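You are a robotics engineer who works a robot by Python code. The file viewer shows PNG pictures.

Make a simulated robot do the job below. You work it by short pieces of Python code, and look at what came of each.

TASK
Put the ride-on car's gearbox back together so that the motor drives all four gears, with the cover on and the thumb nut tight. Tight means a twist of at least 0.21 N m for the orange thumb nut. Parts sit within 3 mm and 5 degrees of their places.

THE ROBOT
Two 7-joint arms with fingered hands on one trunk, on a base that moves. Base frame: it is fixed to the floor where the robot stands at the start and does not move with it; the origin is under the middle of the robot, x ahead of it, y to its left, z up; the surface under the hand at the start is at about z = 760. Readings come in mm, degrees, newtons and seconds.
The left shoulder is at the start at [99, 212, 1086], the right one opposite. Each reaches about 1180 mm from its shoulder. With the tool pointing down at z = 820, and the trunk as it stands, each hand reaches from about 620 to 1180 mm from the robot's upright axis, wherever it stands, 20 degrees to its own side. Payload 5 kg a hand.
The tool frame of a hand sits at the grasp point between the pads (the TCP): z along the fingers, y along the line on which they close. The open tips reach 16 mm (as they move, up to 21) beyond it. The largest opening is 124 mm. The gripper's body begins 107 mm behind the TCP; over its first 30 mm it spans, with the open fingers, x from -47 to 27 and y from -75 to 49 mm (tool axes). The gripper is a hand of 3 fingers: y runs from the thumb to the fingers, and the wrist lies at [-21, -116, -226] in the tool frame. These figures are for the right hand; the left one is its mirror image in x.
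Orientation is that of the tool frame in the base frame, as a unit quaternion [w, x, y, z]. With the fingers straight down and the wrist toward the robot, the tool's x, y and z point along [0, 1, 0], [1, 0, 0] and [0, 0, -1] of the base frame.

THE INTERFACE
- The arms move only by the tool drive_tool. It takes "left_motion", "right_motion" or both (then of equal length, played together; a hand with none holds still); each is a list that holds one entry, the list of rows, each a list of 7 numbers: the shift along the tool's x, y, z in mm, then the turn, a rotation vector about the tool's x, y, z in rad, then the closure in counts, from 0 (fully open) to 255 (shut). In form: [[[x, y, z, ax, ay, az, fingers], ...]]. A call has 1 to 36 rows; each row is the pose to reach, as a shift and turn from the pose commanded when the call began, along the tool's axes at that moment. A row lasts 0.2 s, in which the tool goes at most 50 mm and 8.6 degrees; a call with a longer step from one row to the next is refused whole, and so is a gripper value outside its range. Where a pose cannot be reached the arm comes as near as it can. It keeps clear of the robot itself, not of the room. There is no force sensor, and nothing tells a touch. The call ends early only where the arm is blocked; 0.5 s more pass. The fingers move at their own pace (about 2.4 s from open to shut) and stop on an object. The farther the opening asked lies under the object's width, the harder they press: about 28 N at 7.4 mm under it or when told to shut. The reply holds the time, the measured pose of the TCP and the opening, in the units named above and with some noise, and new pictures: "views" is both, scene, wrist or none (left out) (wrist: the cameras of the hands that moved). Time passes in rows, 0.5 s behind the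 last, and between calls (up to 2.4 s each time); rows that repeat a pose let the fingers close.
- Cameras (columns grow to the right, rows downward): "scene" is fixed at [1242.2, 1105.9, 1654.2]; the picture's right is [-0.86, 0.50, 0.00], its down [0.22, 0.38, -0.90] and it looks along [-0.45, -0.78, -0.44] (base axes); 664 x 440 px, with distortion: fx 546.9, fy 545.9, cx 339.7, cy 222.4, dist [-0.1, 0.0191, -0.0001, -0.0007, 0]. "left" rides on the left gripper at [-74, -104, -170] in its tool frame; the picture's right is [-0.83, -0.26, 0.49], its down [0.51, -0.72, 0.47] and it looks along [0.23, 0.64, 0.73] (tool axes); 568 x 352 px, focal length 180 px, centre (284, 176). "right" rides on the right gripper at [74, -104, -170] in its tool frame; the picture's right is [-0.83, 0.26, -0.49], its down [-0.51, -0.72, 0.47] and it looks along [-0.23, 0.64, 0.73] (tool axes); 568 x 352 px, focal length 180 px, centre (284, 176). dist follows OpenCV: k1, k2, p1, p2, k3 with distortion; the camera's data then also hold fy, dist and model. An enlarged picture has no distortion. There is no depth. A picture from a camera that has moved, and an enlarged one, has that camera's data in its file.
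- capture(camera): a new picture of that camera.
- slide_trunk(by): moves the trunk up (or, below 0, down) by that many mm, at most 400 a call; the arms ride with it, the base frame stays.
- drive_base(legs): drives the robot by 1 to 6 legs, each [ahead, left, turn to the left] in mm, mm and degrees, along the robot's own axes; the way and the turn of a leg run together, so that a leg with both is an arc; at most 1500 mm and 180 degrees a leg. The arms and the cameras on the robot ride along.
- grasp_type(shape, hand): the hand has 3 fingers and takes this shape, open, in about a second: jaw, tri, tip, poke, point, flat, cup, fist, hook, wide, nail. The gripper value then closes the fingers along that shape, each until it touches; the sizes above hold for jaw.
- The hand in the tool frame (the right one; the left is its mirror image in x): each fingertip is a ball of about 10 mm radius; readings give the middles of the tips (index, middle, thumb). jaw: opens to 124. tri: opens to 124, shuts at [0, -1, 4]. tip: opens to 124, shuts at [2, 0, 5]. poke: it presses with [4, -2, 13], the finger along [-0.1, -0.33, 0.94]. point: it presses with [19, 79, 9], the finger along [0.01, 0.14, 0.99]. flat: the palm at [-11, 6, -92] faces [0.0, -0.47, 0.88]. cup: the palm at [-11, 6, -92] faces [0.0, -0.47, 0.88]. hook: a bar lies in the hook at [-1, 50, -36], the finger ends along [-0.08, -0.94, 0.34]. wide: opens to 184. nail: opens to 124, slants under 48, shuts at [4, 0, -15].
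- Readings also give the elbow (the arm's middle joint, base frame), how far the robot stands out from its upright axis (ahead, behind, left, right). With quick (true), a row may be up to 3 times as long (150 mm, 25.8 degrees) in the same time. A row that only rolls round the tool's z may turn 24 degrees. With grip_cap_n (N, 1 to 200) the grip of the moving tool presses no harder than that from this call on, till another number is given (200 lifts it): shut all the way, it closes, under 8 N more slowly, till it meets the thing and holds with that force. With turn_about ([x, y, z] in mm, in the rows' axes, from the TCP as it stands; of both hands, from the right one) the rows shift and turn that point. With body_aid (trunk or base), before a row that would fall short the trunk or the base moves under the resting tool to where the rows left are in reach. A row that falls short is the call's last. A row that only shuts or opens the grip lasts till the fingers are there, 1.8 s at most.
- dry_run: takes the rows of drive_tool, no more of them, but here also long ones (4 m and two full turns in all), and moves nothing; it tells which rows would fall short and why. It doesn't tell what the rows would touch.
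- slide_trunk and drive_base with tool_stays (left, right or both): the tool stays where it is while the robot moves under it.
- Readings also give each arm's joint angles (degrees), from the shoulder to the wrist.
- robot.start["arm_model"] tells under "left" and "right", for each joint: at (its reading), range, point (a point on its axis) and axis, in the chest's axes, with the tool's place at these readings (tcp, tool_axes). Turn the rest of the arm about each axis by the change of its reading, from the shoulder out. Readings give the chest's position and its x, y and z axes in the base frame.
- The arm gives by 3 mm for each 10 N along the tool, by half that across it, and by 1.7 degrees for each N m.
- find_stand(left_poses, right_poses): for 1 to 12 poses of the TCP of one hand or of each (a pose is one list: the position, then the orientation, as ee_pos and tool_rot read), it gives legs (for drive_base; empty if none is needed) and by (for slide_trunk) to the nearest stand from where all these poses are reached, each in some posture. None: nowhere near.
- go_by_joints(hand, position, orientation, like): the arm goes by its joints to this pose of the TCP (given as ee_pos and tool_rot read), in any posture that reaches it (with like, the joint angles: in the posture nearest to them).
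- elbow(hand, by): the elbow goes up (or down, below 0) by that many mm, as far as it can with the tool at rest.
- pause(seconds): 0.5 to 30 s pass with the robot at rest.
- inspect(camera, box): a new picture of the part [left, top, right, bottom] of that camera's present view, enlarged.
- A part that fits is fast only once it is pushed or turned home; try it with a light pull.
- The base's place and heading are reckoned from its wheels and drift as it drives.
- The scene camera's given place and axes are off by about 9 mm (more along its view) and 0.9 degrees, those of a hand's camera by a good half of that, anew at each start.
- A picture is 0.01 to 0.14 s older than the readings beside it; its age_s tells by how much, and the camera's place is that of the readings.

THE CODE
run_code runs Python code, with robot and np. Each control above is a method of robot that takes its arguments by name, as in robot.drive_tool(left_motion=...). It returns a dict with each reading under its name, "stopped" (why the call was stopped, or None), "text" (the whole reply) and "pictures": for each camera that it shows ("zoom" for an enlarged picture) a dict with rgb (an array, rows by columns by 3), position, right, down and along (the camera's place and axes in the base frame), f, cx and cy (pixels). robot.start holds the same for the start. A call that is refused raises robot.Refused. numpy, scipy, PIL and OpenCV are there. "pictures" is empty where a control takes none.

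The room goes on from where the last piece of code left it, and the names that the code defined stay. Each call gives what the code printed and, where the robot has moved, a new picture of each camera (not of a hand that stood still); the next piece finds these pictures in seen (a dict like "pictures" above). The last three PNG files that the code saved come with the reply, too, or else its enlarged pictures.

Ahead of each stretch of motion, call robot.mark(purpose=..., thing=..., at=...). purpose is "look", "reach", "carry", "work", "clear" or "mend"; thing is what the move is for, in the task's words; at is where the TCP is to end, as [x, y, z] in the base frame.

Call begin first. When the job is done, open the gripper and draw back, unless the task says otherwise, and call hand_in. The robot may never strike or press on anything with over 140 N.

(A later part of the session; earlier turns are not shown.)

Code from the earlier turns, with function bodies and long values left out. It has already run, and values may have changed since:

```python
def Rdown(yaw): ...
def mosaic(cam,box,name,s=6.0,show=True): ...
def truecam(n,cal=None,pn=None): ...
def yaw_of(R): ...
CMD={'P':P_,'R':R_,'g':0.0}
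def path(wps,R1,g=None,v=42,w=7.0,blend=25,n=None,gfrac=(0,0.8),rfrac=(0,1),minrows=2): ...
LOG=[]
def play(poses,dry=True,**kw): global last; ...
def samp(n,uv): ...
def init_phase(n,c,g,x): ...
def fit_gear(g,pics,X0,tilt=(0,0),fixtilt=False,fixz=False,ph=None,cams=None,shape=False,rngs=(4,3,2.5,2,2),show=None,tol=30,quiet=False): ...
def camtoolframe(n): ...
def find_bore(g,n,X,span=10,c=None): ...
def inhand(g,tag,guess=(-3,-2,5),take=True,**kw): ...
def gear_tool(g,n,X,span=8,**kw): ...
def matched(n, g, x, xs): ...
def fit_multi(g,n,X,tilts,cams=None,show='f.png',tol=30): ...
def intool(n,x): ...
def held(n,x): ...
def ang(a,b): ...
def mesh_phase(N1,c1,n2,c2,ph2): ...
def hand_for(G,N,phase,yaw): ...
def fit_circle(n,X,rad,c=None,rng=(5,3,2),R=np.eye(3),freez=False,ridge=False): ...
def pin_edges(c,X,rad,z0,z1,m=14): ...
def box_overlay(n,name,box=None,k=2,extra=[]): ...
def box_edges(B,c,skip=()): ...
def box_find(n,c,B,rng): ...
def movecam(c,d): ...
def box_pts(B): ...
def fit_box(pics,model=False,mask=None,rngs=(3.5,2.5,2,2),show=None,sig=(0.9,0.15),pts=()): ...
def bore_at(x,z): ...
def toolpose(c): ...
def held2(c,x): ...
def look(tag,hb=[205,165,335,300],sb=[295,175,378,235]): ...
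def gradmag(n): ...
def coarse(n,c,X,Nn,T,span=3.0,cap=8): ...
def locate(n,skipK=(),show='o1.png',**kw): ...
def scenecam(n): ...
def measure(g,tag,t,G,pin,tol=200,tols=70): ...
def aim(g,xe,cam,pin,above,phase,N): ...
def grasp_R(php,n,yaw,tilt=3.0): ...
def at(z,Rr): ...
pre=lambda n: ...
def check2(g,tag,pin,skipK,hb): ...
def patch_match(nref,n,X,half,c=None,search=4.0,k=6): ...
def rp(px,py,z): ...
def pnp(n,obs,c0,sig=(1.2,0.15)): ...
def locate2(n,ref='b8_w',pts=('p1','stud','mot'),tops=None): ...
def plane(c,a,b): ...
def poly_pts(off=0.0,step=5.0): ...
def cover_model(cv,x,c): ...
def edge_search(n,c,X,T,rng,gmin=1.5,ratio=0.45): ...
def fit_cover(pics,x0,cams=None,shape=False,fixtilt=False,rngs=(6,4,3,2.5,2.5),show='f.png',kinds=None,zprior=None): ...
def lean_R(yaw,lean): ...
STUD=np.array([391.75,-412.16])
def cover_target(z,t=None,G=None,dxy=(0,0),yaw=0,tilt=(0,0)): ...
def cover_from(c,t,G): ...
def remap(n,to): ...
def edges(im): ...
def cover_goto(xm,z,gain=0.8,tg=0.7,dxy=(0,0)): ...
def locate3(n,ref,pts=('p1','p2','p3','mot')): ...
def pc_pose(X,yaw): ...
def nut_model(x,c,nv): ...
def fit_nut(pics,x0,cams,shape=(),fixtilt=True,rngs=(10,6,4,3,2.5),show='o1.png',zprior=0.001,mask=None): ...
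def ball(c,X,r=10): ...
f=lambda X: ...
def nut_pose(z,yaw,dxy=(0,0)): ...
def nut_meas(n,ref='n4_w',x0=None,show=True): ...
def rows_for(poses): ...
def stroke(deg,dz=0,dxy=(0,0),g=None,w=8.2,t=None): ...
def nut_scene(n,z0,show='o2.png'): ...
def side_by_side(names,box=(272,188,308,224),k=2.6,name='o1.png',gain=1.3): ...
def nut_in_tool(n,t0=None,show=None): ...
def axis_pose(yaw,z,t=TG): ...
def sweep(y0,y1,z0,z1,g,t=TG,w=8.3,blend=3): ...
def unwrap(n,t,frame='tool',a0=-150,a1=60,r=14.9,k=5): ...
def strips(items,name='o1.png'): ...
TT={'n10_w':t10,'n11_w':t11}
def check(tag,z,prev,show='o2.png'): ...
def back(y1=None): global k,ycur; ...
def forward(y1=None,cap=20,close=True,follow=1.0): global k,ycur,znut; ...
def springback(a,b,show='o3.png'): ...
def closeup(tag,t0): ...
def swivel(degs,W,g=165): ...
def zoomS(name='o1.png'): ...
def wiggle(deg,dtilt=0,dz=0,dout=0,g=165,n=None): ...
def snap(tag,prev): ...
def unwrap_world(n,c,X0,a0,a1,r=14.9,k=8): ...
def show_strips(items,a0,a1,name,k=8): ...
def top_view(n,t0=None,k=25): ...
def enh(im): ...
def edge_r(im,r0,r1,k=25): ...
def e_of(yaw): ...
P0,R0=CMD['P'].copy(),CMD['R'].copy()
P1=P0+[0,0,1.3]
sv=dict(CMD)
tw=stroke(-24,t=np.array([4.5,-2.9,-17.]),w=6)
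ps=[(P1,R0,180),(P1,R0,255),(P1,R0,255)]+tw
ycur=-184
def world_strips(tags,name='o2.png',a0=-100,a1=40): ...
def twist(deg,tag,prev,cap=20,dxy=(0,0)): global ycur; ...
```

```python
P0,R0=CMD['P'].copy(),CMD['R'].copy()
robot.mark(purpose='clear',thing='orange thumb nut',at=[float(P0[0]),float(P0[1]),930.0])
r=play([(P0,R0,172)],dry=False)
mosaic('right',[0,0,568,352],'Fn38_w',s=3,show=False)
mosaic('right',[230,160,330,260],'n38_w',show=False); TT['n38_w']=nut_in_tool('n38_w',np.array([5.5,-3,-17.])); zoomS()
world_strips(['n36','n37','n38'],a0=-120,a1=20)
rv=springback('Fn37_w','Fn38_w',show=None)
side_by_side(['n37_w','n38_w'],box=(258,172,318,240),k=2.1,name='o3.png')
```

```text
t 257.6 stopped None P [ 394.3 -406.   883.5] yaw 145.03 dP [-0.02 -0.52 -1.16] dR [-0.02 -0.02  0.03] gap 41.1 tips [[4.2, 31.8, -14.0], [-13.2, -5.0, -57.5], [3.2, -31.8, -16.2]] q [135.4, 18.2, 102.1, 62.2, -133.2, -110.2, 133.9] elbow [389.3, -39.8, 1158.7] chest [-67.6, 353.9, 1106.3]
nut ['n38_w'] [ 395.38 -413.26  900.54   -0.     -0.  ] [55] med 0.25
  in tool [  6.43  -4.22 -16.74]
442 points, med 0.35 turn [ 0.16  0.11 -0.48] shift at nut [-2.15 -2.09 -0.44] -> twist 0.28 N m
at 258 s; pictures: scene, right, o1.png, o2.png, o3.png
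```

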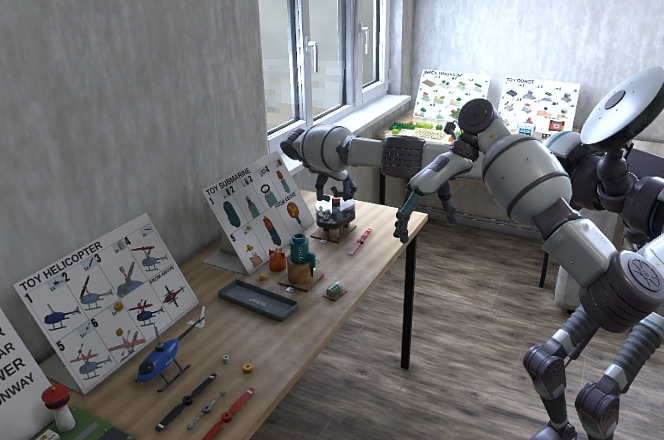

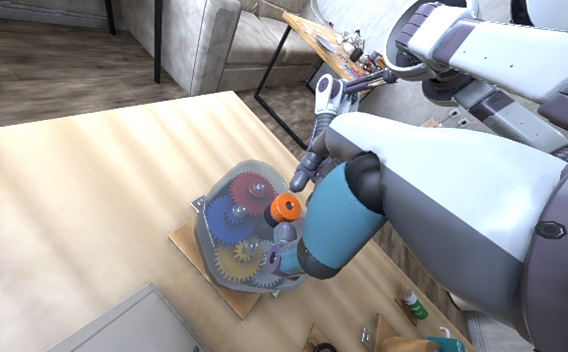

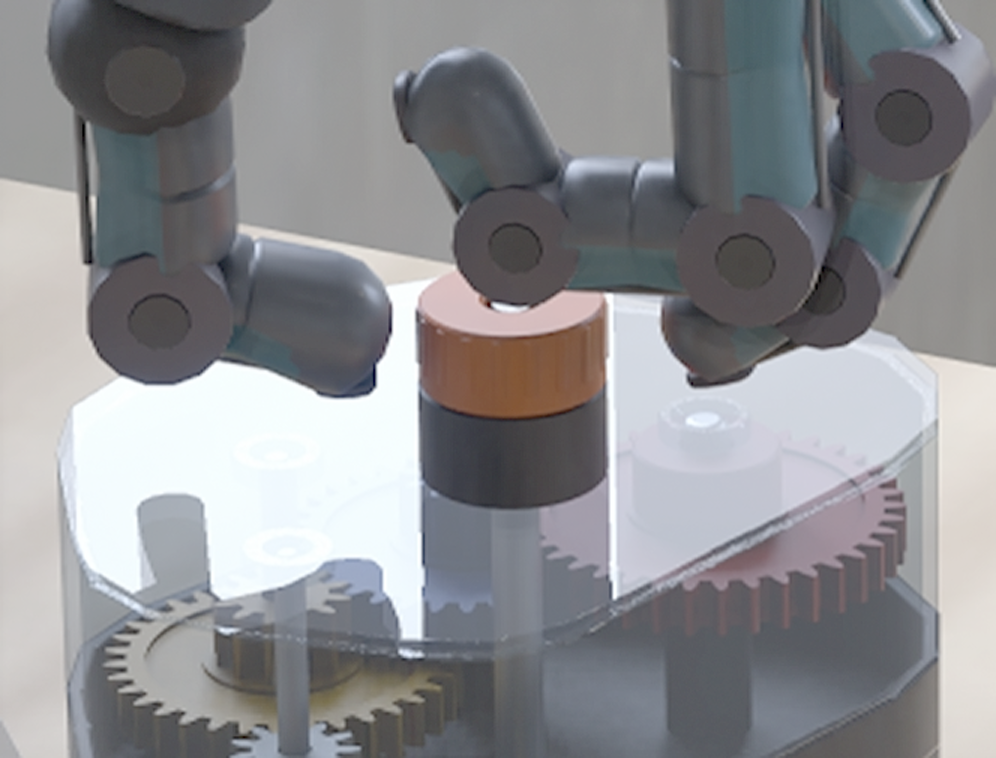

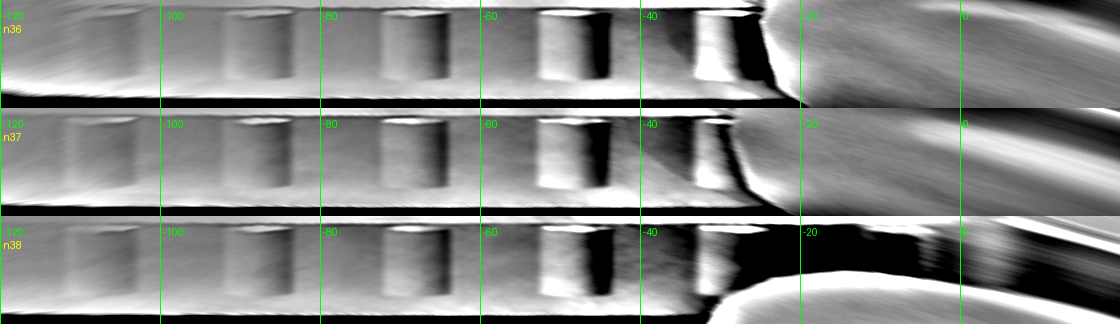

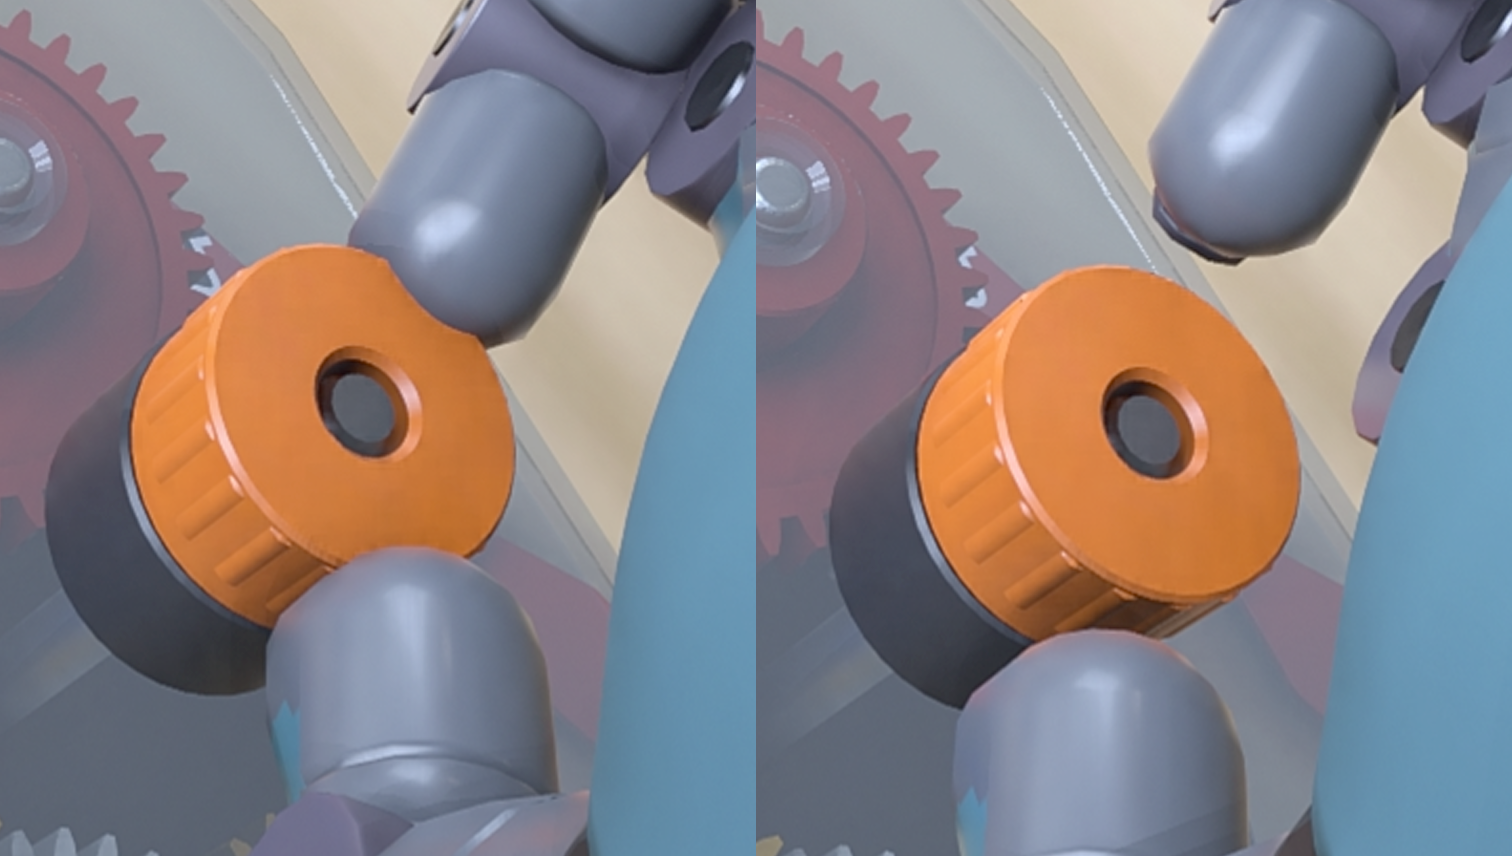

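```python
for cm,r_ in LOG[:14]: print(r_['right_shape'],round(cm['g']),r_['right_finger_gap'],r_['right_fingertips'])
P0,R0=CMD['P'].copy(),CMD['R'].copy()
TJ=np.array([-3.5,1.0,-0.8])
def jaw_pose(yaw,dz=0,t=None,e=(-3.0,-0.6,-0.3)): R=Rdown(yaw); return np.r_[STUD,900.86+dz]-np.array(e)-R@(TJ if t is None else t),R
Pu,Ru=jaw_pose(-150,34)
ps=path([P0+[0,0,32],Pu],Ru,g=150,v=14,w=8,blend=12,rfrac=(0.1,1))
for P,R,g in ps: print(P.round(1),round(yaw_of(R)),round(g))
print(robot.dry_run(right_motion=[rows_for(ps+[(*jaw_pose(y),150) for y in (-150,-170,-190,-210)])])['text'])
```

```text
jaw 150 49.6 [[8.8, 35.2, 5.3], [-16.7, 34.8, 4.6], [-0.5, -35.9, 4.4]]
jaw 255 17.0 [[8.2, 12.2, 5.2], [-14.7, 14.5, 5.6], [0.4, -25.4, 4.3]]
jaw 255 0.0 [[9.0, 4.8, 5.3], [-14.8, 2.3, 5.0], [-1.0, -7.2, 2.7]]
jaw 203 24.7 [[9.3, 22.0, 6.2], [-15.6, 22.2, 5.1], [0.1, -23.7, 4.1]]
jaw 203 25.4 [[9.3, 22.0, 6.2], [-15.6, 22.2, 5.1], [0.5, -23.2, 4.6]]
jaw 255 22.2 [[8.6, 21.8, 3.9], [-16.3, 12.7, 3.2], [0.1, -17.3, 2.2]]
jaw 255 17.2 [[8.9, 20.0, 5.2], [-16.3, 12.7, 3.2], [-0.2, -18.0, 3.2]]
jaw 190 25.1 [[7.7, 23.2, 5.0], [-15.8, 24.4, 5.7], [0.5, -23.8, 3.9]]
nail 185 35.2 [[4.0, 25.5, -14.1], [-12.9, -3.7, -56.7], [2.3, -28.5, -16.1]]
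nail 188 33.8 [[3.1, 26.9, -15.1], [-12.9, -3.7, -56.7], [3.5, -28.7, -16.5]]
nail 255 12.7 [[4.6, 15.5, -14.2], [-13.7, -4.6, -69.8], [3.3, -19.8, -17.2]]
nail 255 13.2 [[6.2, 14.2, -14.3], [-13.2, -3.0, -70.1], [3.6, -21.1, -16.0]]
nail 255 10.7 [[6.2, 13.6, -14.2], [-13.6, -3.0, -70.8], [2.7, -20.1, -15.9]]
nail 255 10.8 [[6.2, 13.6, -14.2], [-12.7, -3.1, -68.6], [2.7, -20.1, -15.9]]
[ 394.3 -405.5  886.4] 145 171
[ 394.3 -405.5  890.2] 146 169
[ 394.3 -405.5  895.3] 153 166
[ 394.3 -405.5  900.3] 160 164
[ 394.3 -405.5  905.4] 167 161
[ 394.4 -405.8  910.4] 174 158
[ 394.7 -406.5  915.4] -179 156
[ 395.1 -407.7  920.3] -172 153
[ 395.7 -409.5  924.9] -165 150
[ 396.5 -411.7  929.4] -158 150
[ 397.1 -413.3  932.8] -152 150
[ 397.4 -414.1  934.4] -150 150
every row is in reach
right fingertips at the last pose, as now bent (base frame): [[366.0, -403.0, 913.0], [405.0, -406.0, 956.0], [420.0, -433.0, 915.0]]
at 258 s; pictures: scene
```

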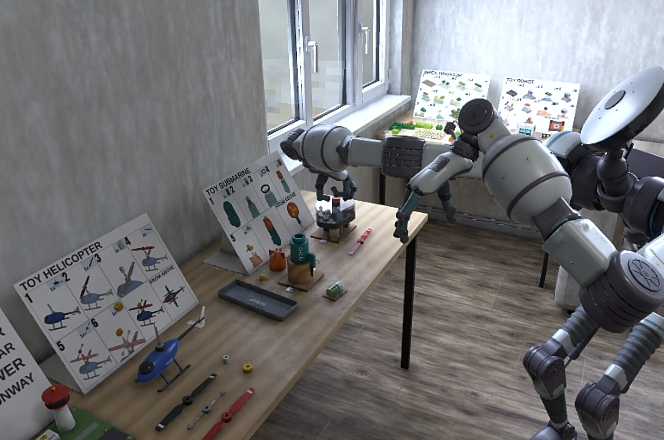

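```python
ps=path([P0+[0,0,32],Pu],Ru,g=172,v=14,w=8,blend=12,rfrac=(0.1,1))
robot.mark(purpose='reach',thing='orange thumb nut',at=[float(v) for v in jaw_pose(-150)[0]])
r=play(ps,dry=False)
r=robot.grasp_type(shape='jaw',hand='right'); print(r['stopped'],r['right_ee_pos'],r['right_fingertips']); CMD['g']=0
Pj,Rj=jaw_pose(-150)
ps=path([Pj],Rj,g=165,n=9,gfrac=(0,0.85))
r=play(ps,dry=True)
look('j1',hb=[225,140,345,270],sb=[305,175,368,235]); zoomS()
```

```text
t 260.4 stopped None P [ 397.8 -414.6  932.4] yaw -150.51 dP [ 0.43 -0.51 -1.96] dR [ 0.07  0.35 -0.51] gap 40.8 tips [[4.0, 30.3, -14.5], [-13.2, -5.0, -57.5], [3.2, -31.8, -16.2]] q [141.1, 1.8, 99.7, 85.1, -142.7, -69.1, 75.5] elbow [410.1, 91.0, 1209.7] chest [-66.6, 354.6, 1104.3]
None [397.8, -414.3, 932.2] [[8.3, 70.9, 3.8], [-15.9, 65.7, 5.7], [1.2, -70.0, 2.9]]
dry: every row is in reach
right fingertips at the last pose, as now bent (base frame): [[340.0, -456.0, 895.0], [331.0, -434.0, 893.0], [460.0, -379.0, 897.0]]
t 263.6 stopped None P [ 399.3 -413.2  898. ] yaw -150.67 dP [ 1.93  0.89 -2.36] dR [ 0.02  0.26 -0.67] gap 45.2 tips [[8.6, 30.8, 4.9], [-16.8, 30.2, 5.1], [0.2, -33.7, 3.4]] q [138.3, 1.8, 100.5, 85.6, -140.1, -67.7, 75.9] elbow [417.7, 93.8, 1188.4] chest [-66.7, 354.7, 1104.3]
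at 264 s; pictures: scene, right, j1_w.png, Sj1_w.png, o1.png
```

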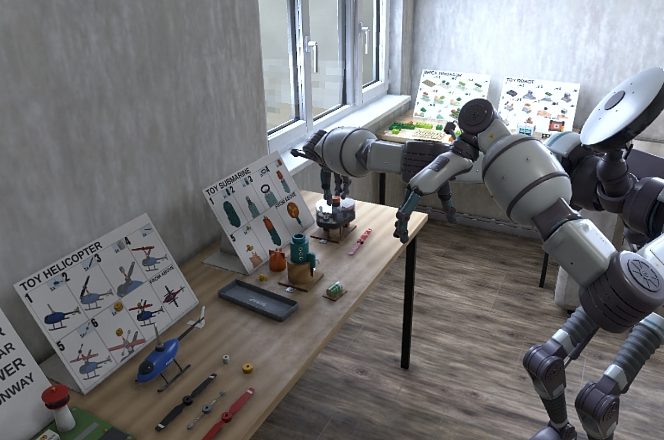

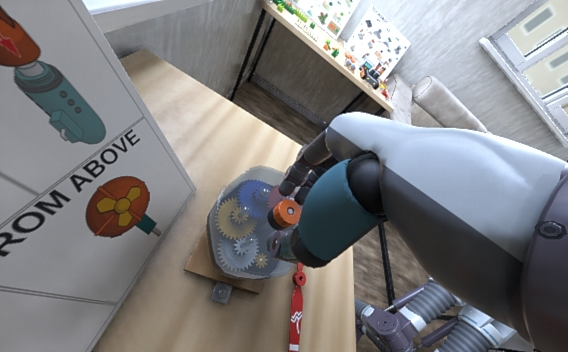

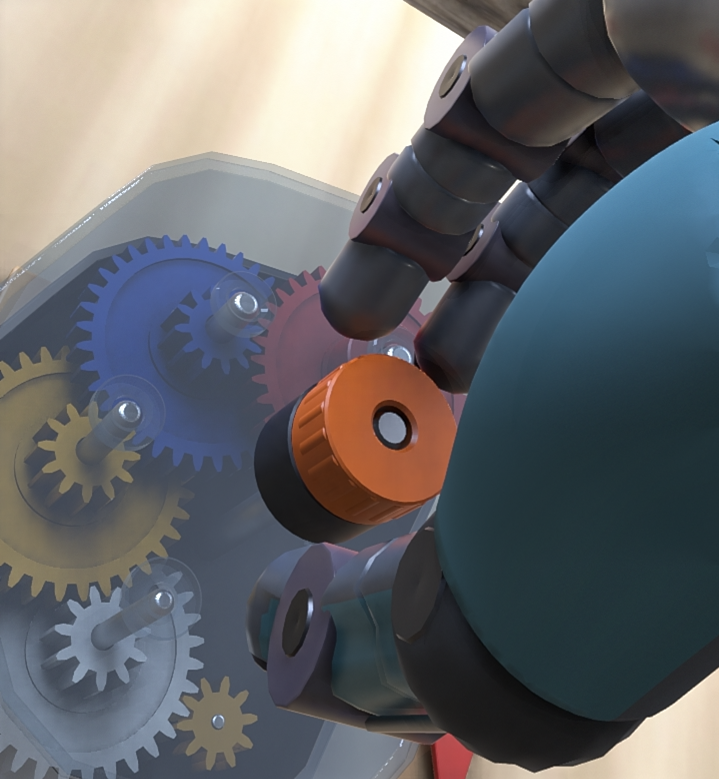

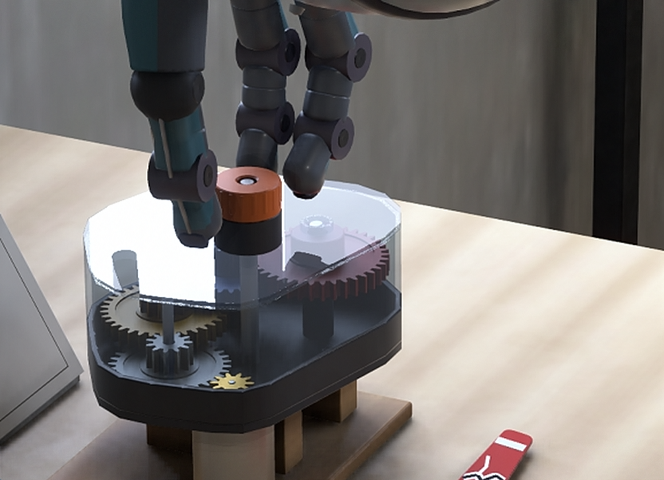

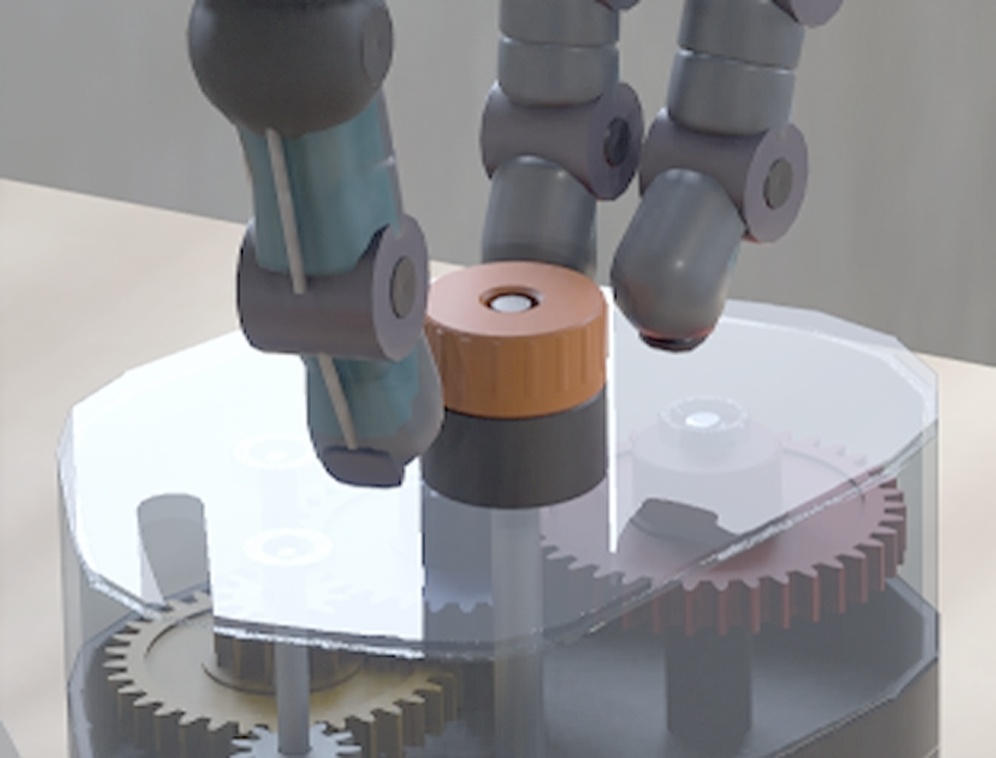

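```python
TT['j1_w']=nut_in_tool('j1_w',TJ,show='o2.png'); world_strips(['n38','j1'],name='o1.png',a0=-100,a1=40)
```

```text
nut ['j1_w'] [ 394.24 -412.62  900.17    0.     -0.  ] [52] med 0.18
  in tool [-3.32  0.82 -1.39]
at 264 s; pictures: o2.png, o1.png
```

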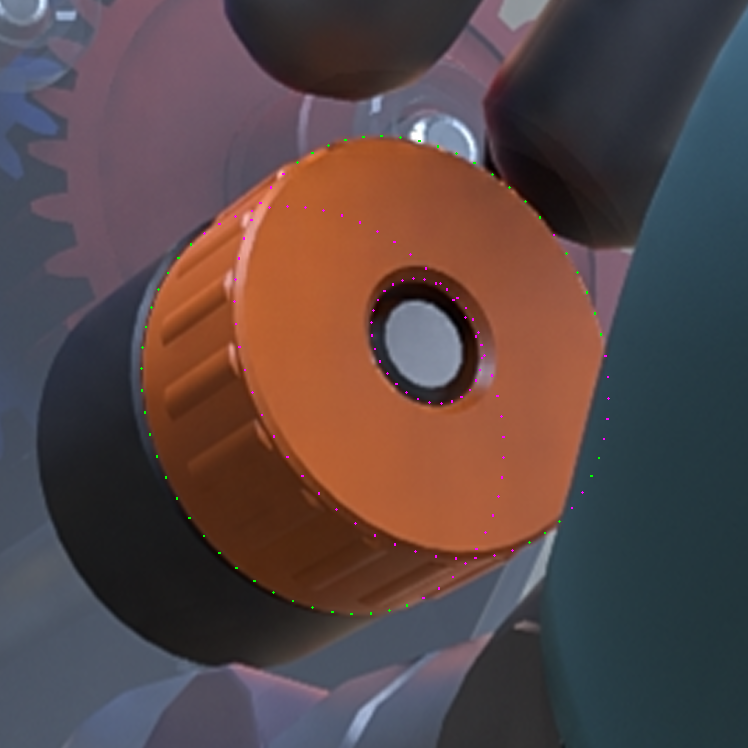

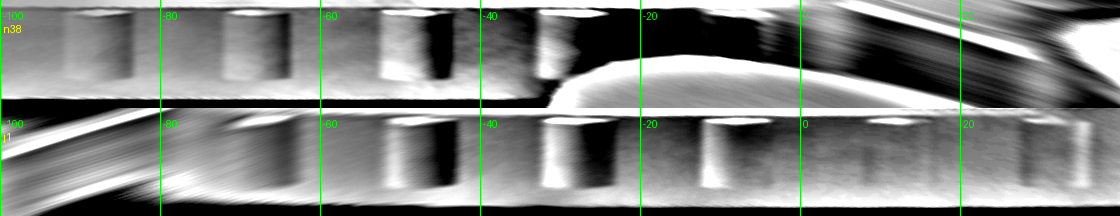

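```python
TJ=np.array([-3.3,0.8,0.])
def jtwist(deg,tag,prev,cap=24,close=False):
    P0,R0=CMD['P'].copy(),CMD['R'].copy(); pre=[]
    sv=dict(CMD)
    if close: P1=P0+[0,0,1.4]; pre=[(P1,R0,175),(P1,R0,255),(P1,R0,255)]; CMD.update(P=P1,g=255)
    ps=pre+stroke(deg,t=TJ,w=6,dxy=(0,0.036*deg)); CMD.update(sv)
    robot.mark(purpose='work',thing='orange thumb nut',at=[float(v) for v in ps[-1][0]])
    r=play(ps,dry=False,grip_cap_n=cap)
    mosaic('right',[0,0,568,352],'F'+tag+'_w',s=3,show=False)
    mosaic('right',[230,160,330,260],tag+'_w',show=False); TT[tag+'_w']=nut_in_tool(tag+'_w',TJ); zoomS()
    world_strips(prev+[tag],a0=-100,a1=40); side_by_side([prev[-1]+'_w',tag+'_w'],box=(258,172,318,248),k=2.1,name='o3.png',gain=1.6)
jtwist(-16,'j2',['j1'],close=True)
```

```text
t 266.7 stopped None P [ 397.4 -415.7  899.6] yaw -165.78 dP [ 0.8  -0.48 -2.16] dR [0.07 0.09 0.22] gap 22.2 tips [[8.9, 19.2, 4.4], [-14.4, 21.7, 4.7], [-2.7, -18.7, 3.7]] q [136.9, 5.3, 99.3, 79.3, -140.4, -79.6, 89.4] elbow [416.5, 62.5, 1179.5] chest [-67.2, 354.2, 1106.0]
nut ['j2_w'] [ 395.12 -412.09  899.92   -0.      0.  ] [34] med 0.25
  in tool [-4.71  1.16  0.5 ]
at 267 s; pictures: scene, right, o1.png, o2.png, o3.png
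```

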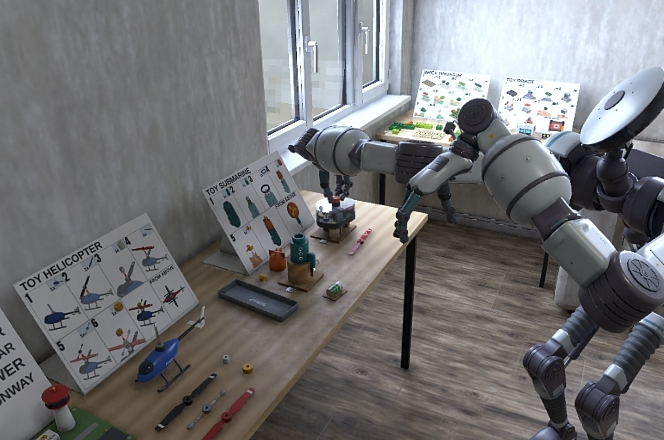

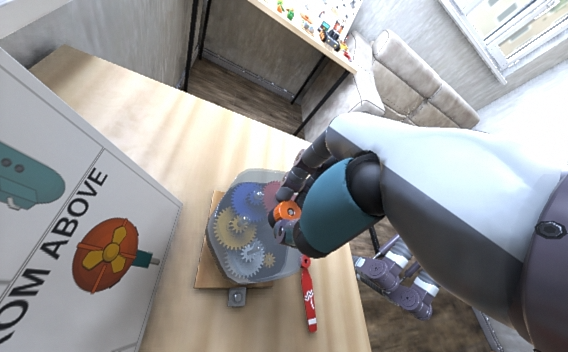

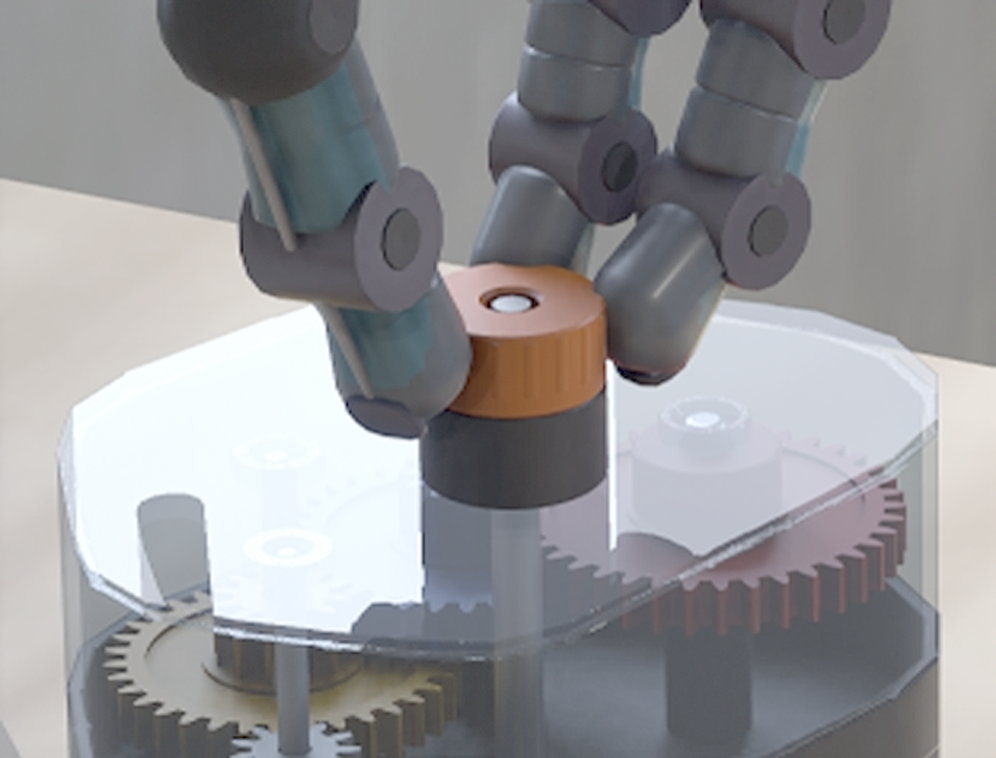

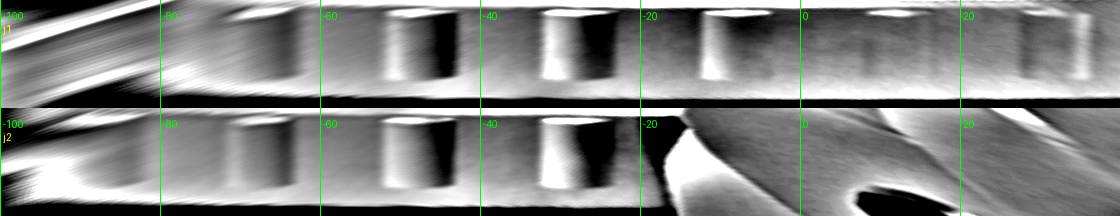

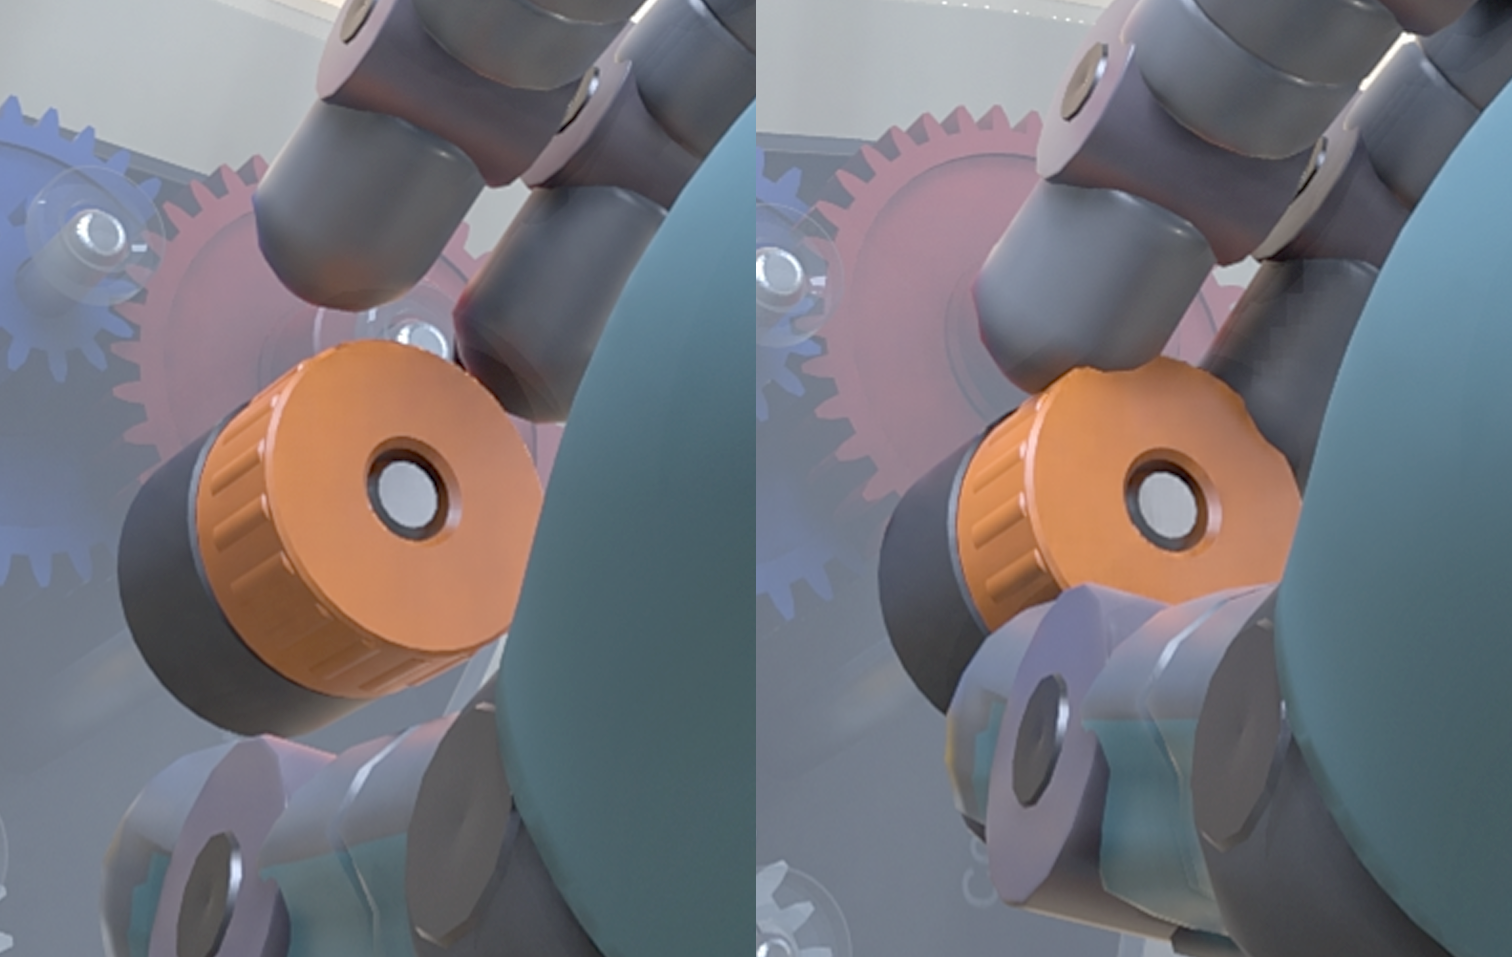

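```python
jtwist(-14,'j3',['j1','j2'])
```

```text
t 267.9 stopped None P [ 395.9 -417.8  900.2] yaw -179.52 dP [ 0.08 -1.79 -1.56] dR [-0.49  0.32  0.49] gap 22.3 tips [[8.9, 17.2, 3.8], [-14.4, 21.7, 4.7], [-2.7, -18.7, 3.7]] q [135.3, 8.8, 98.3, 73.7, -138.8, -89.5, 100.9] elbow [410.8, 34.7, 1169.4] chest [-66.5, 354.2, 1107.5]
nut ['j3_w'] [ 389.44 -412.35  892.21    0.     -0.  ] [31] med 0.91
  in tool [-6.65  6.8   7.64]
at 268 s; pictures: scene, right, o1.png, o2.png, o3.png
```

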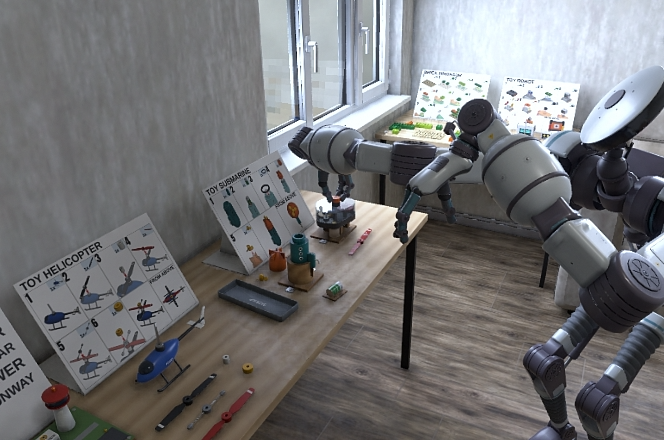

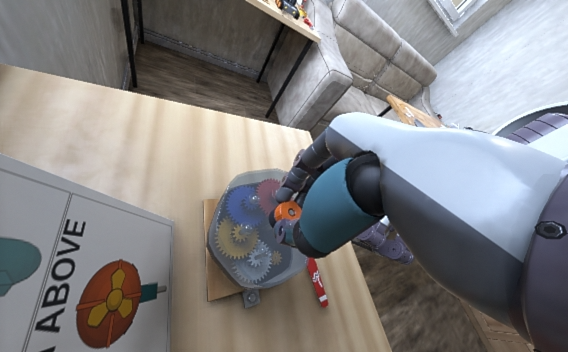

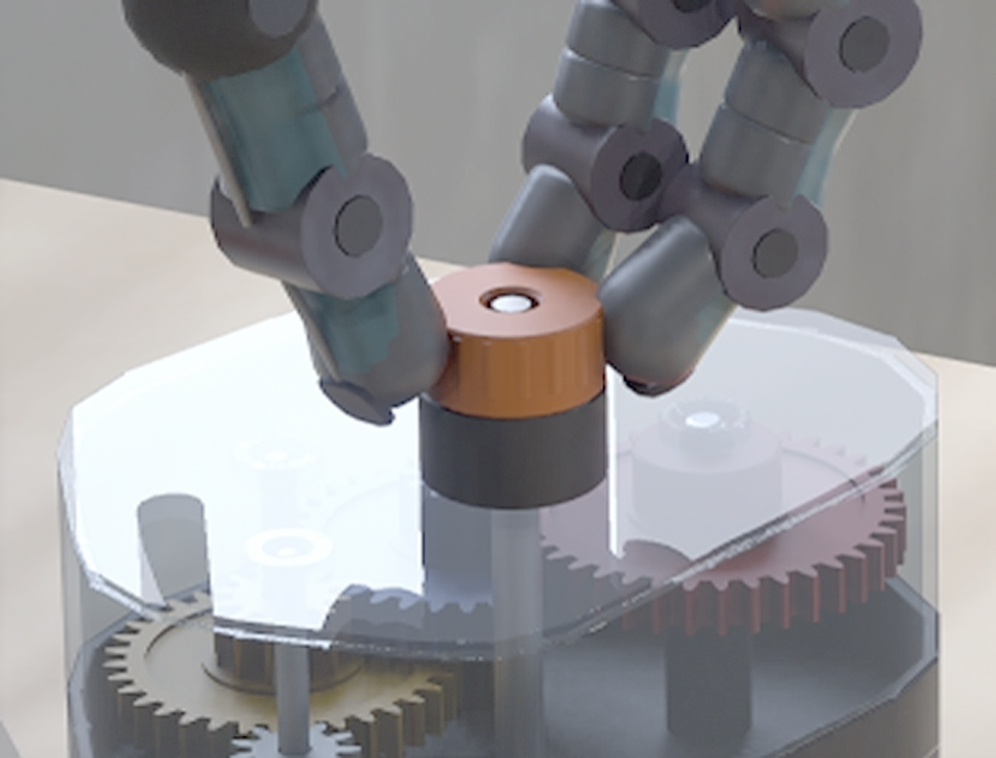

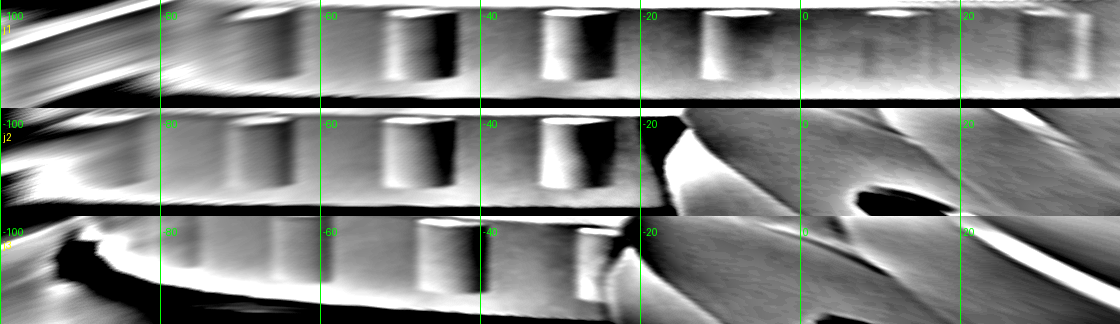

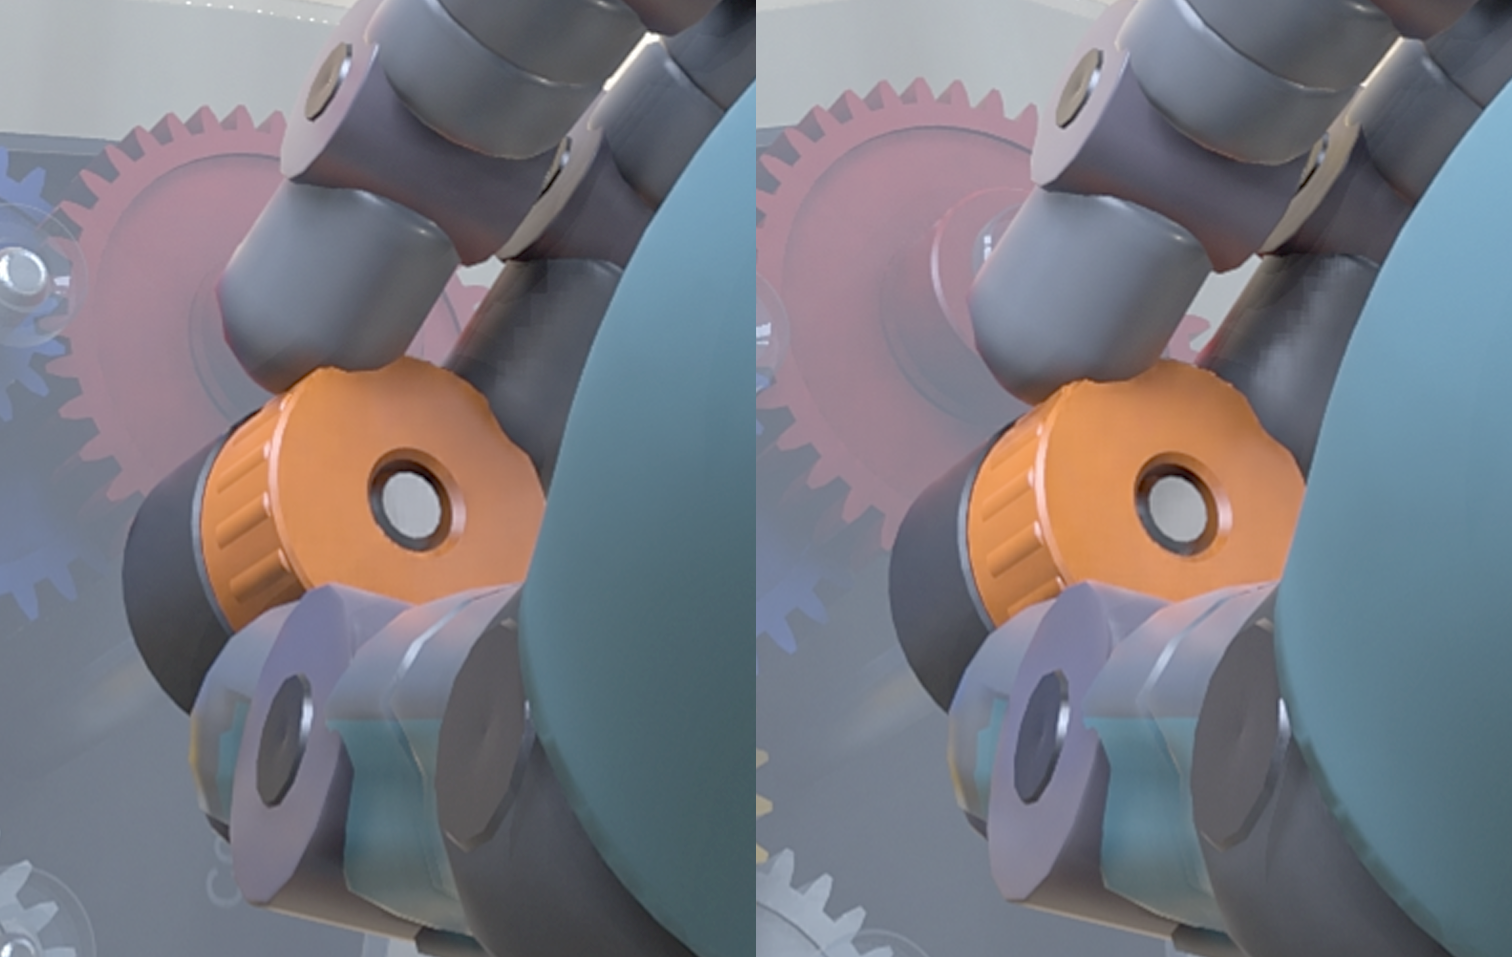

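```python
def refit(n,t0):
    c=truecam(n); P,R=toolpose(c); xa=fit_nut([n],np.r_[P+R@np.array(t0),0,0],{n:c},rngs=(3,2.5,2),mask=lambda n,E,K:K!=1,fixtilt=True,show='o2.png',zprior=0.5); TT[n]=R.T@(xa[:3]-P); print(TT[n])
refit('j3_w',[-5.6,1.2,0.4]); world_strips(['j1','j2','j3'],name='o1.png',a0=-100,a1=40)
```

```text
nut ['j3_w'] [ 394.95 -413.12  899.33    0.     -0.  ] [32] med 0.24
[-5.78  1.34  0.49]
at 268 s; pictures: o2.png, o1.png
```

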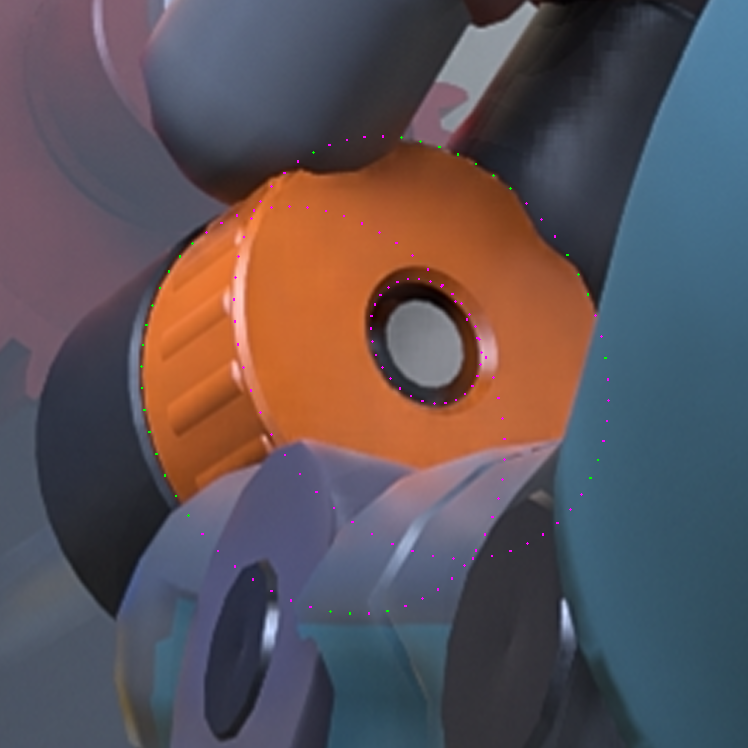

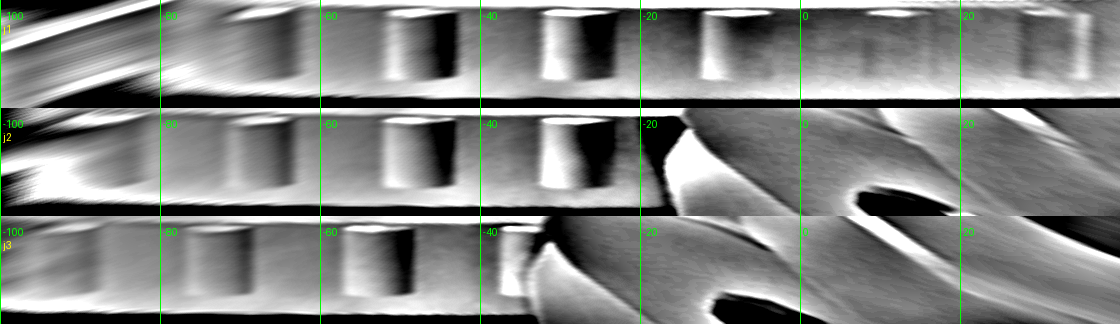

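```python
P0,R0=CMD['P'].copy(),CMD['R'].copy()
robot.mark(purpose='clear',thing='orange thumb nut',at=[330.0,-340.0,1010.0])
r=play([(P0,R0,150)],dry=False)
mosaic('right',[0,0,568,352],'Fj4_w',s=3,show=False)
mosaic('right',[230,160,330,260],'j4_w',show=False); TT['j4_w']=nut_in_tool('j4_w',TJ); zoomS()
world_strips(['j2','j3','j4'],a0=-100,a1=40)
TG=TJ; rv=springback('Fj3_w','Fj4_w',show=None)
mosaic('right',[185,145,335,300],'j4g_w')
```

```text
t 269.5 stopped None P [ 397.5 -418.   900.7] yaw 179.84 dP [ 1.68 -1.99 -1.06] dR [-0.32  0.16 -0.16] gap 50.8 tips [[8.7, 35.3, 4.8], [-14.8, 34.8, 5.5], [-0.1, -35.8, 2.6]] q [135.3, 8.9, 98.3, 73.6, -138.7, -90.0, 101.3] elbow [407.9, 33.0, 1170.0] chest [-66.8, 354.7, 1107.5]
nut ['j4_w'] [ 394.6  -411.21  900.32    0.     -0.  ] [54] med 0.20
  in tool [-4.49  0.84  1.36]
343 points, med 0.29 turn [ 0.1  -0.09 -0.59] shift at nut [-0.86  1.14  0.63] -> twist 0.35 N m
at 270 s; pictures: scene, right, o1.png, o2.png, j4g_w.png
```

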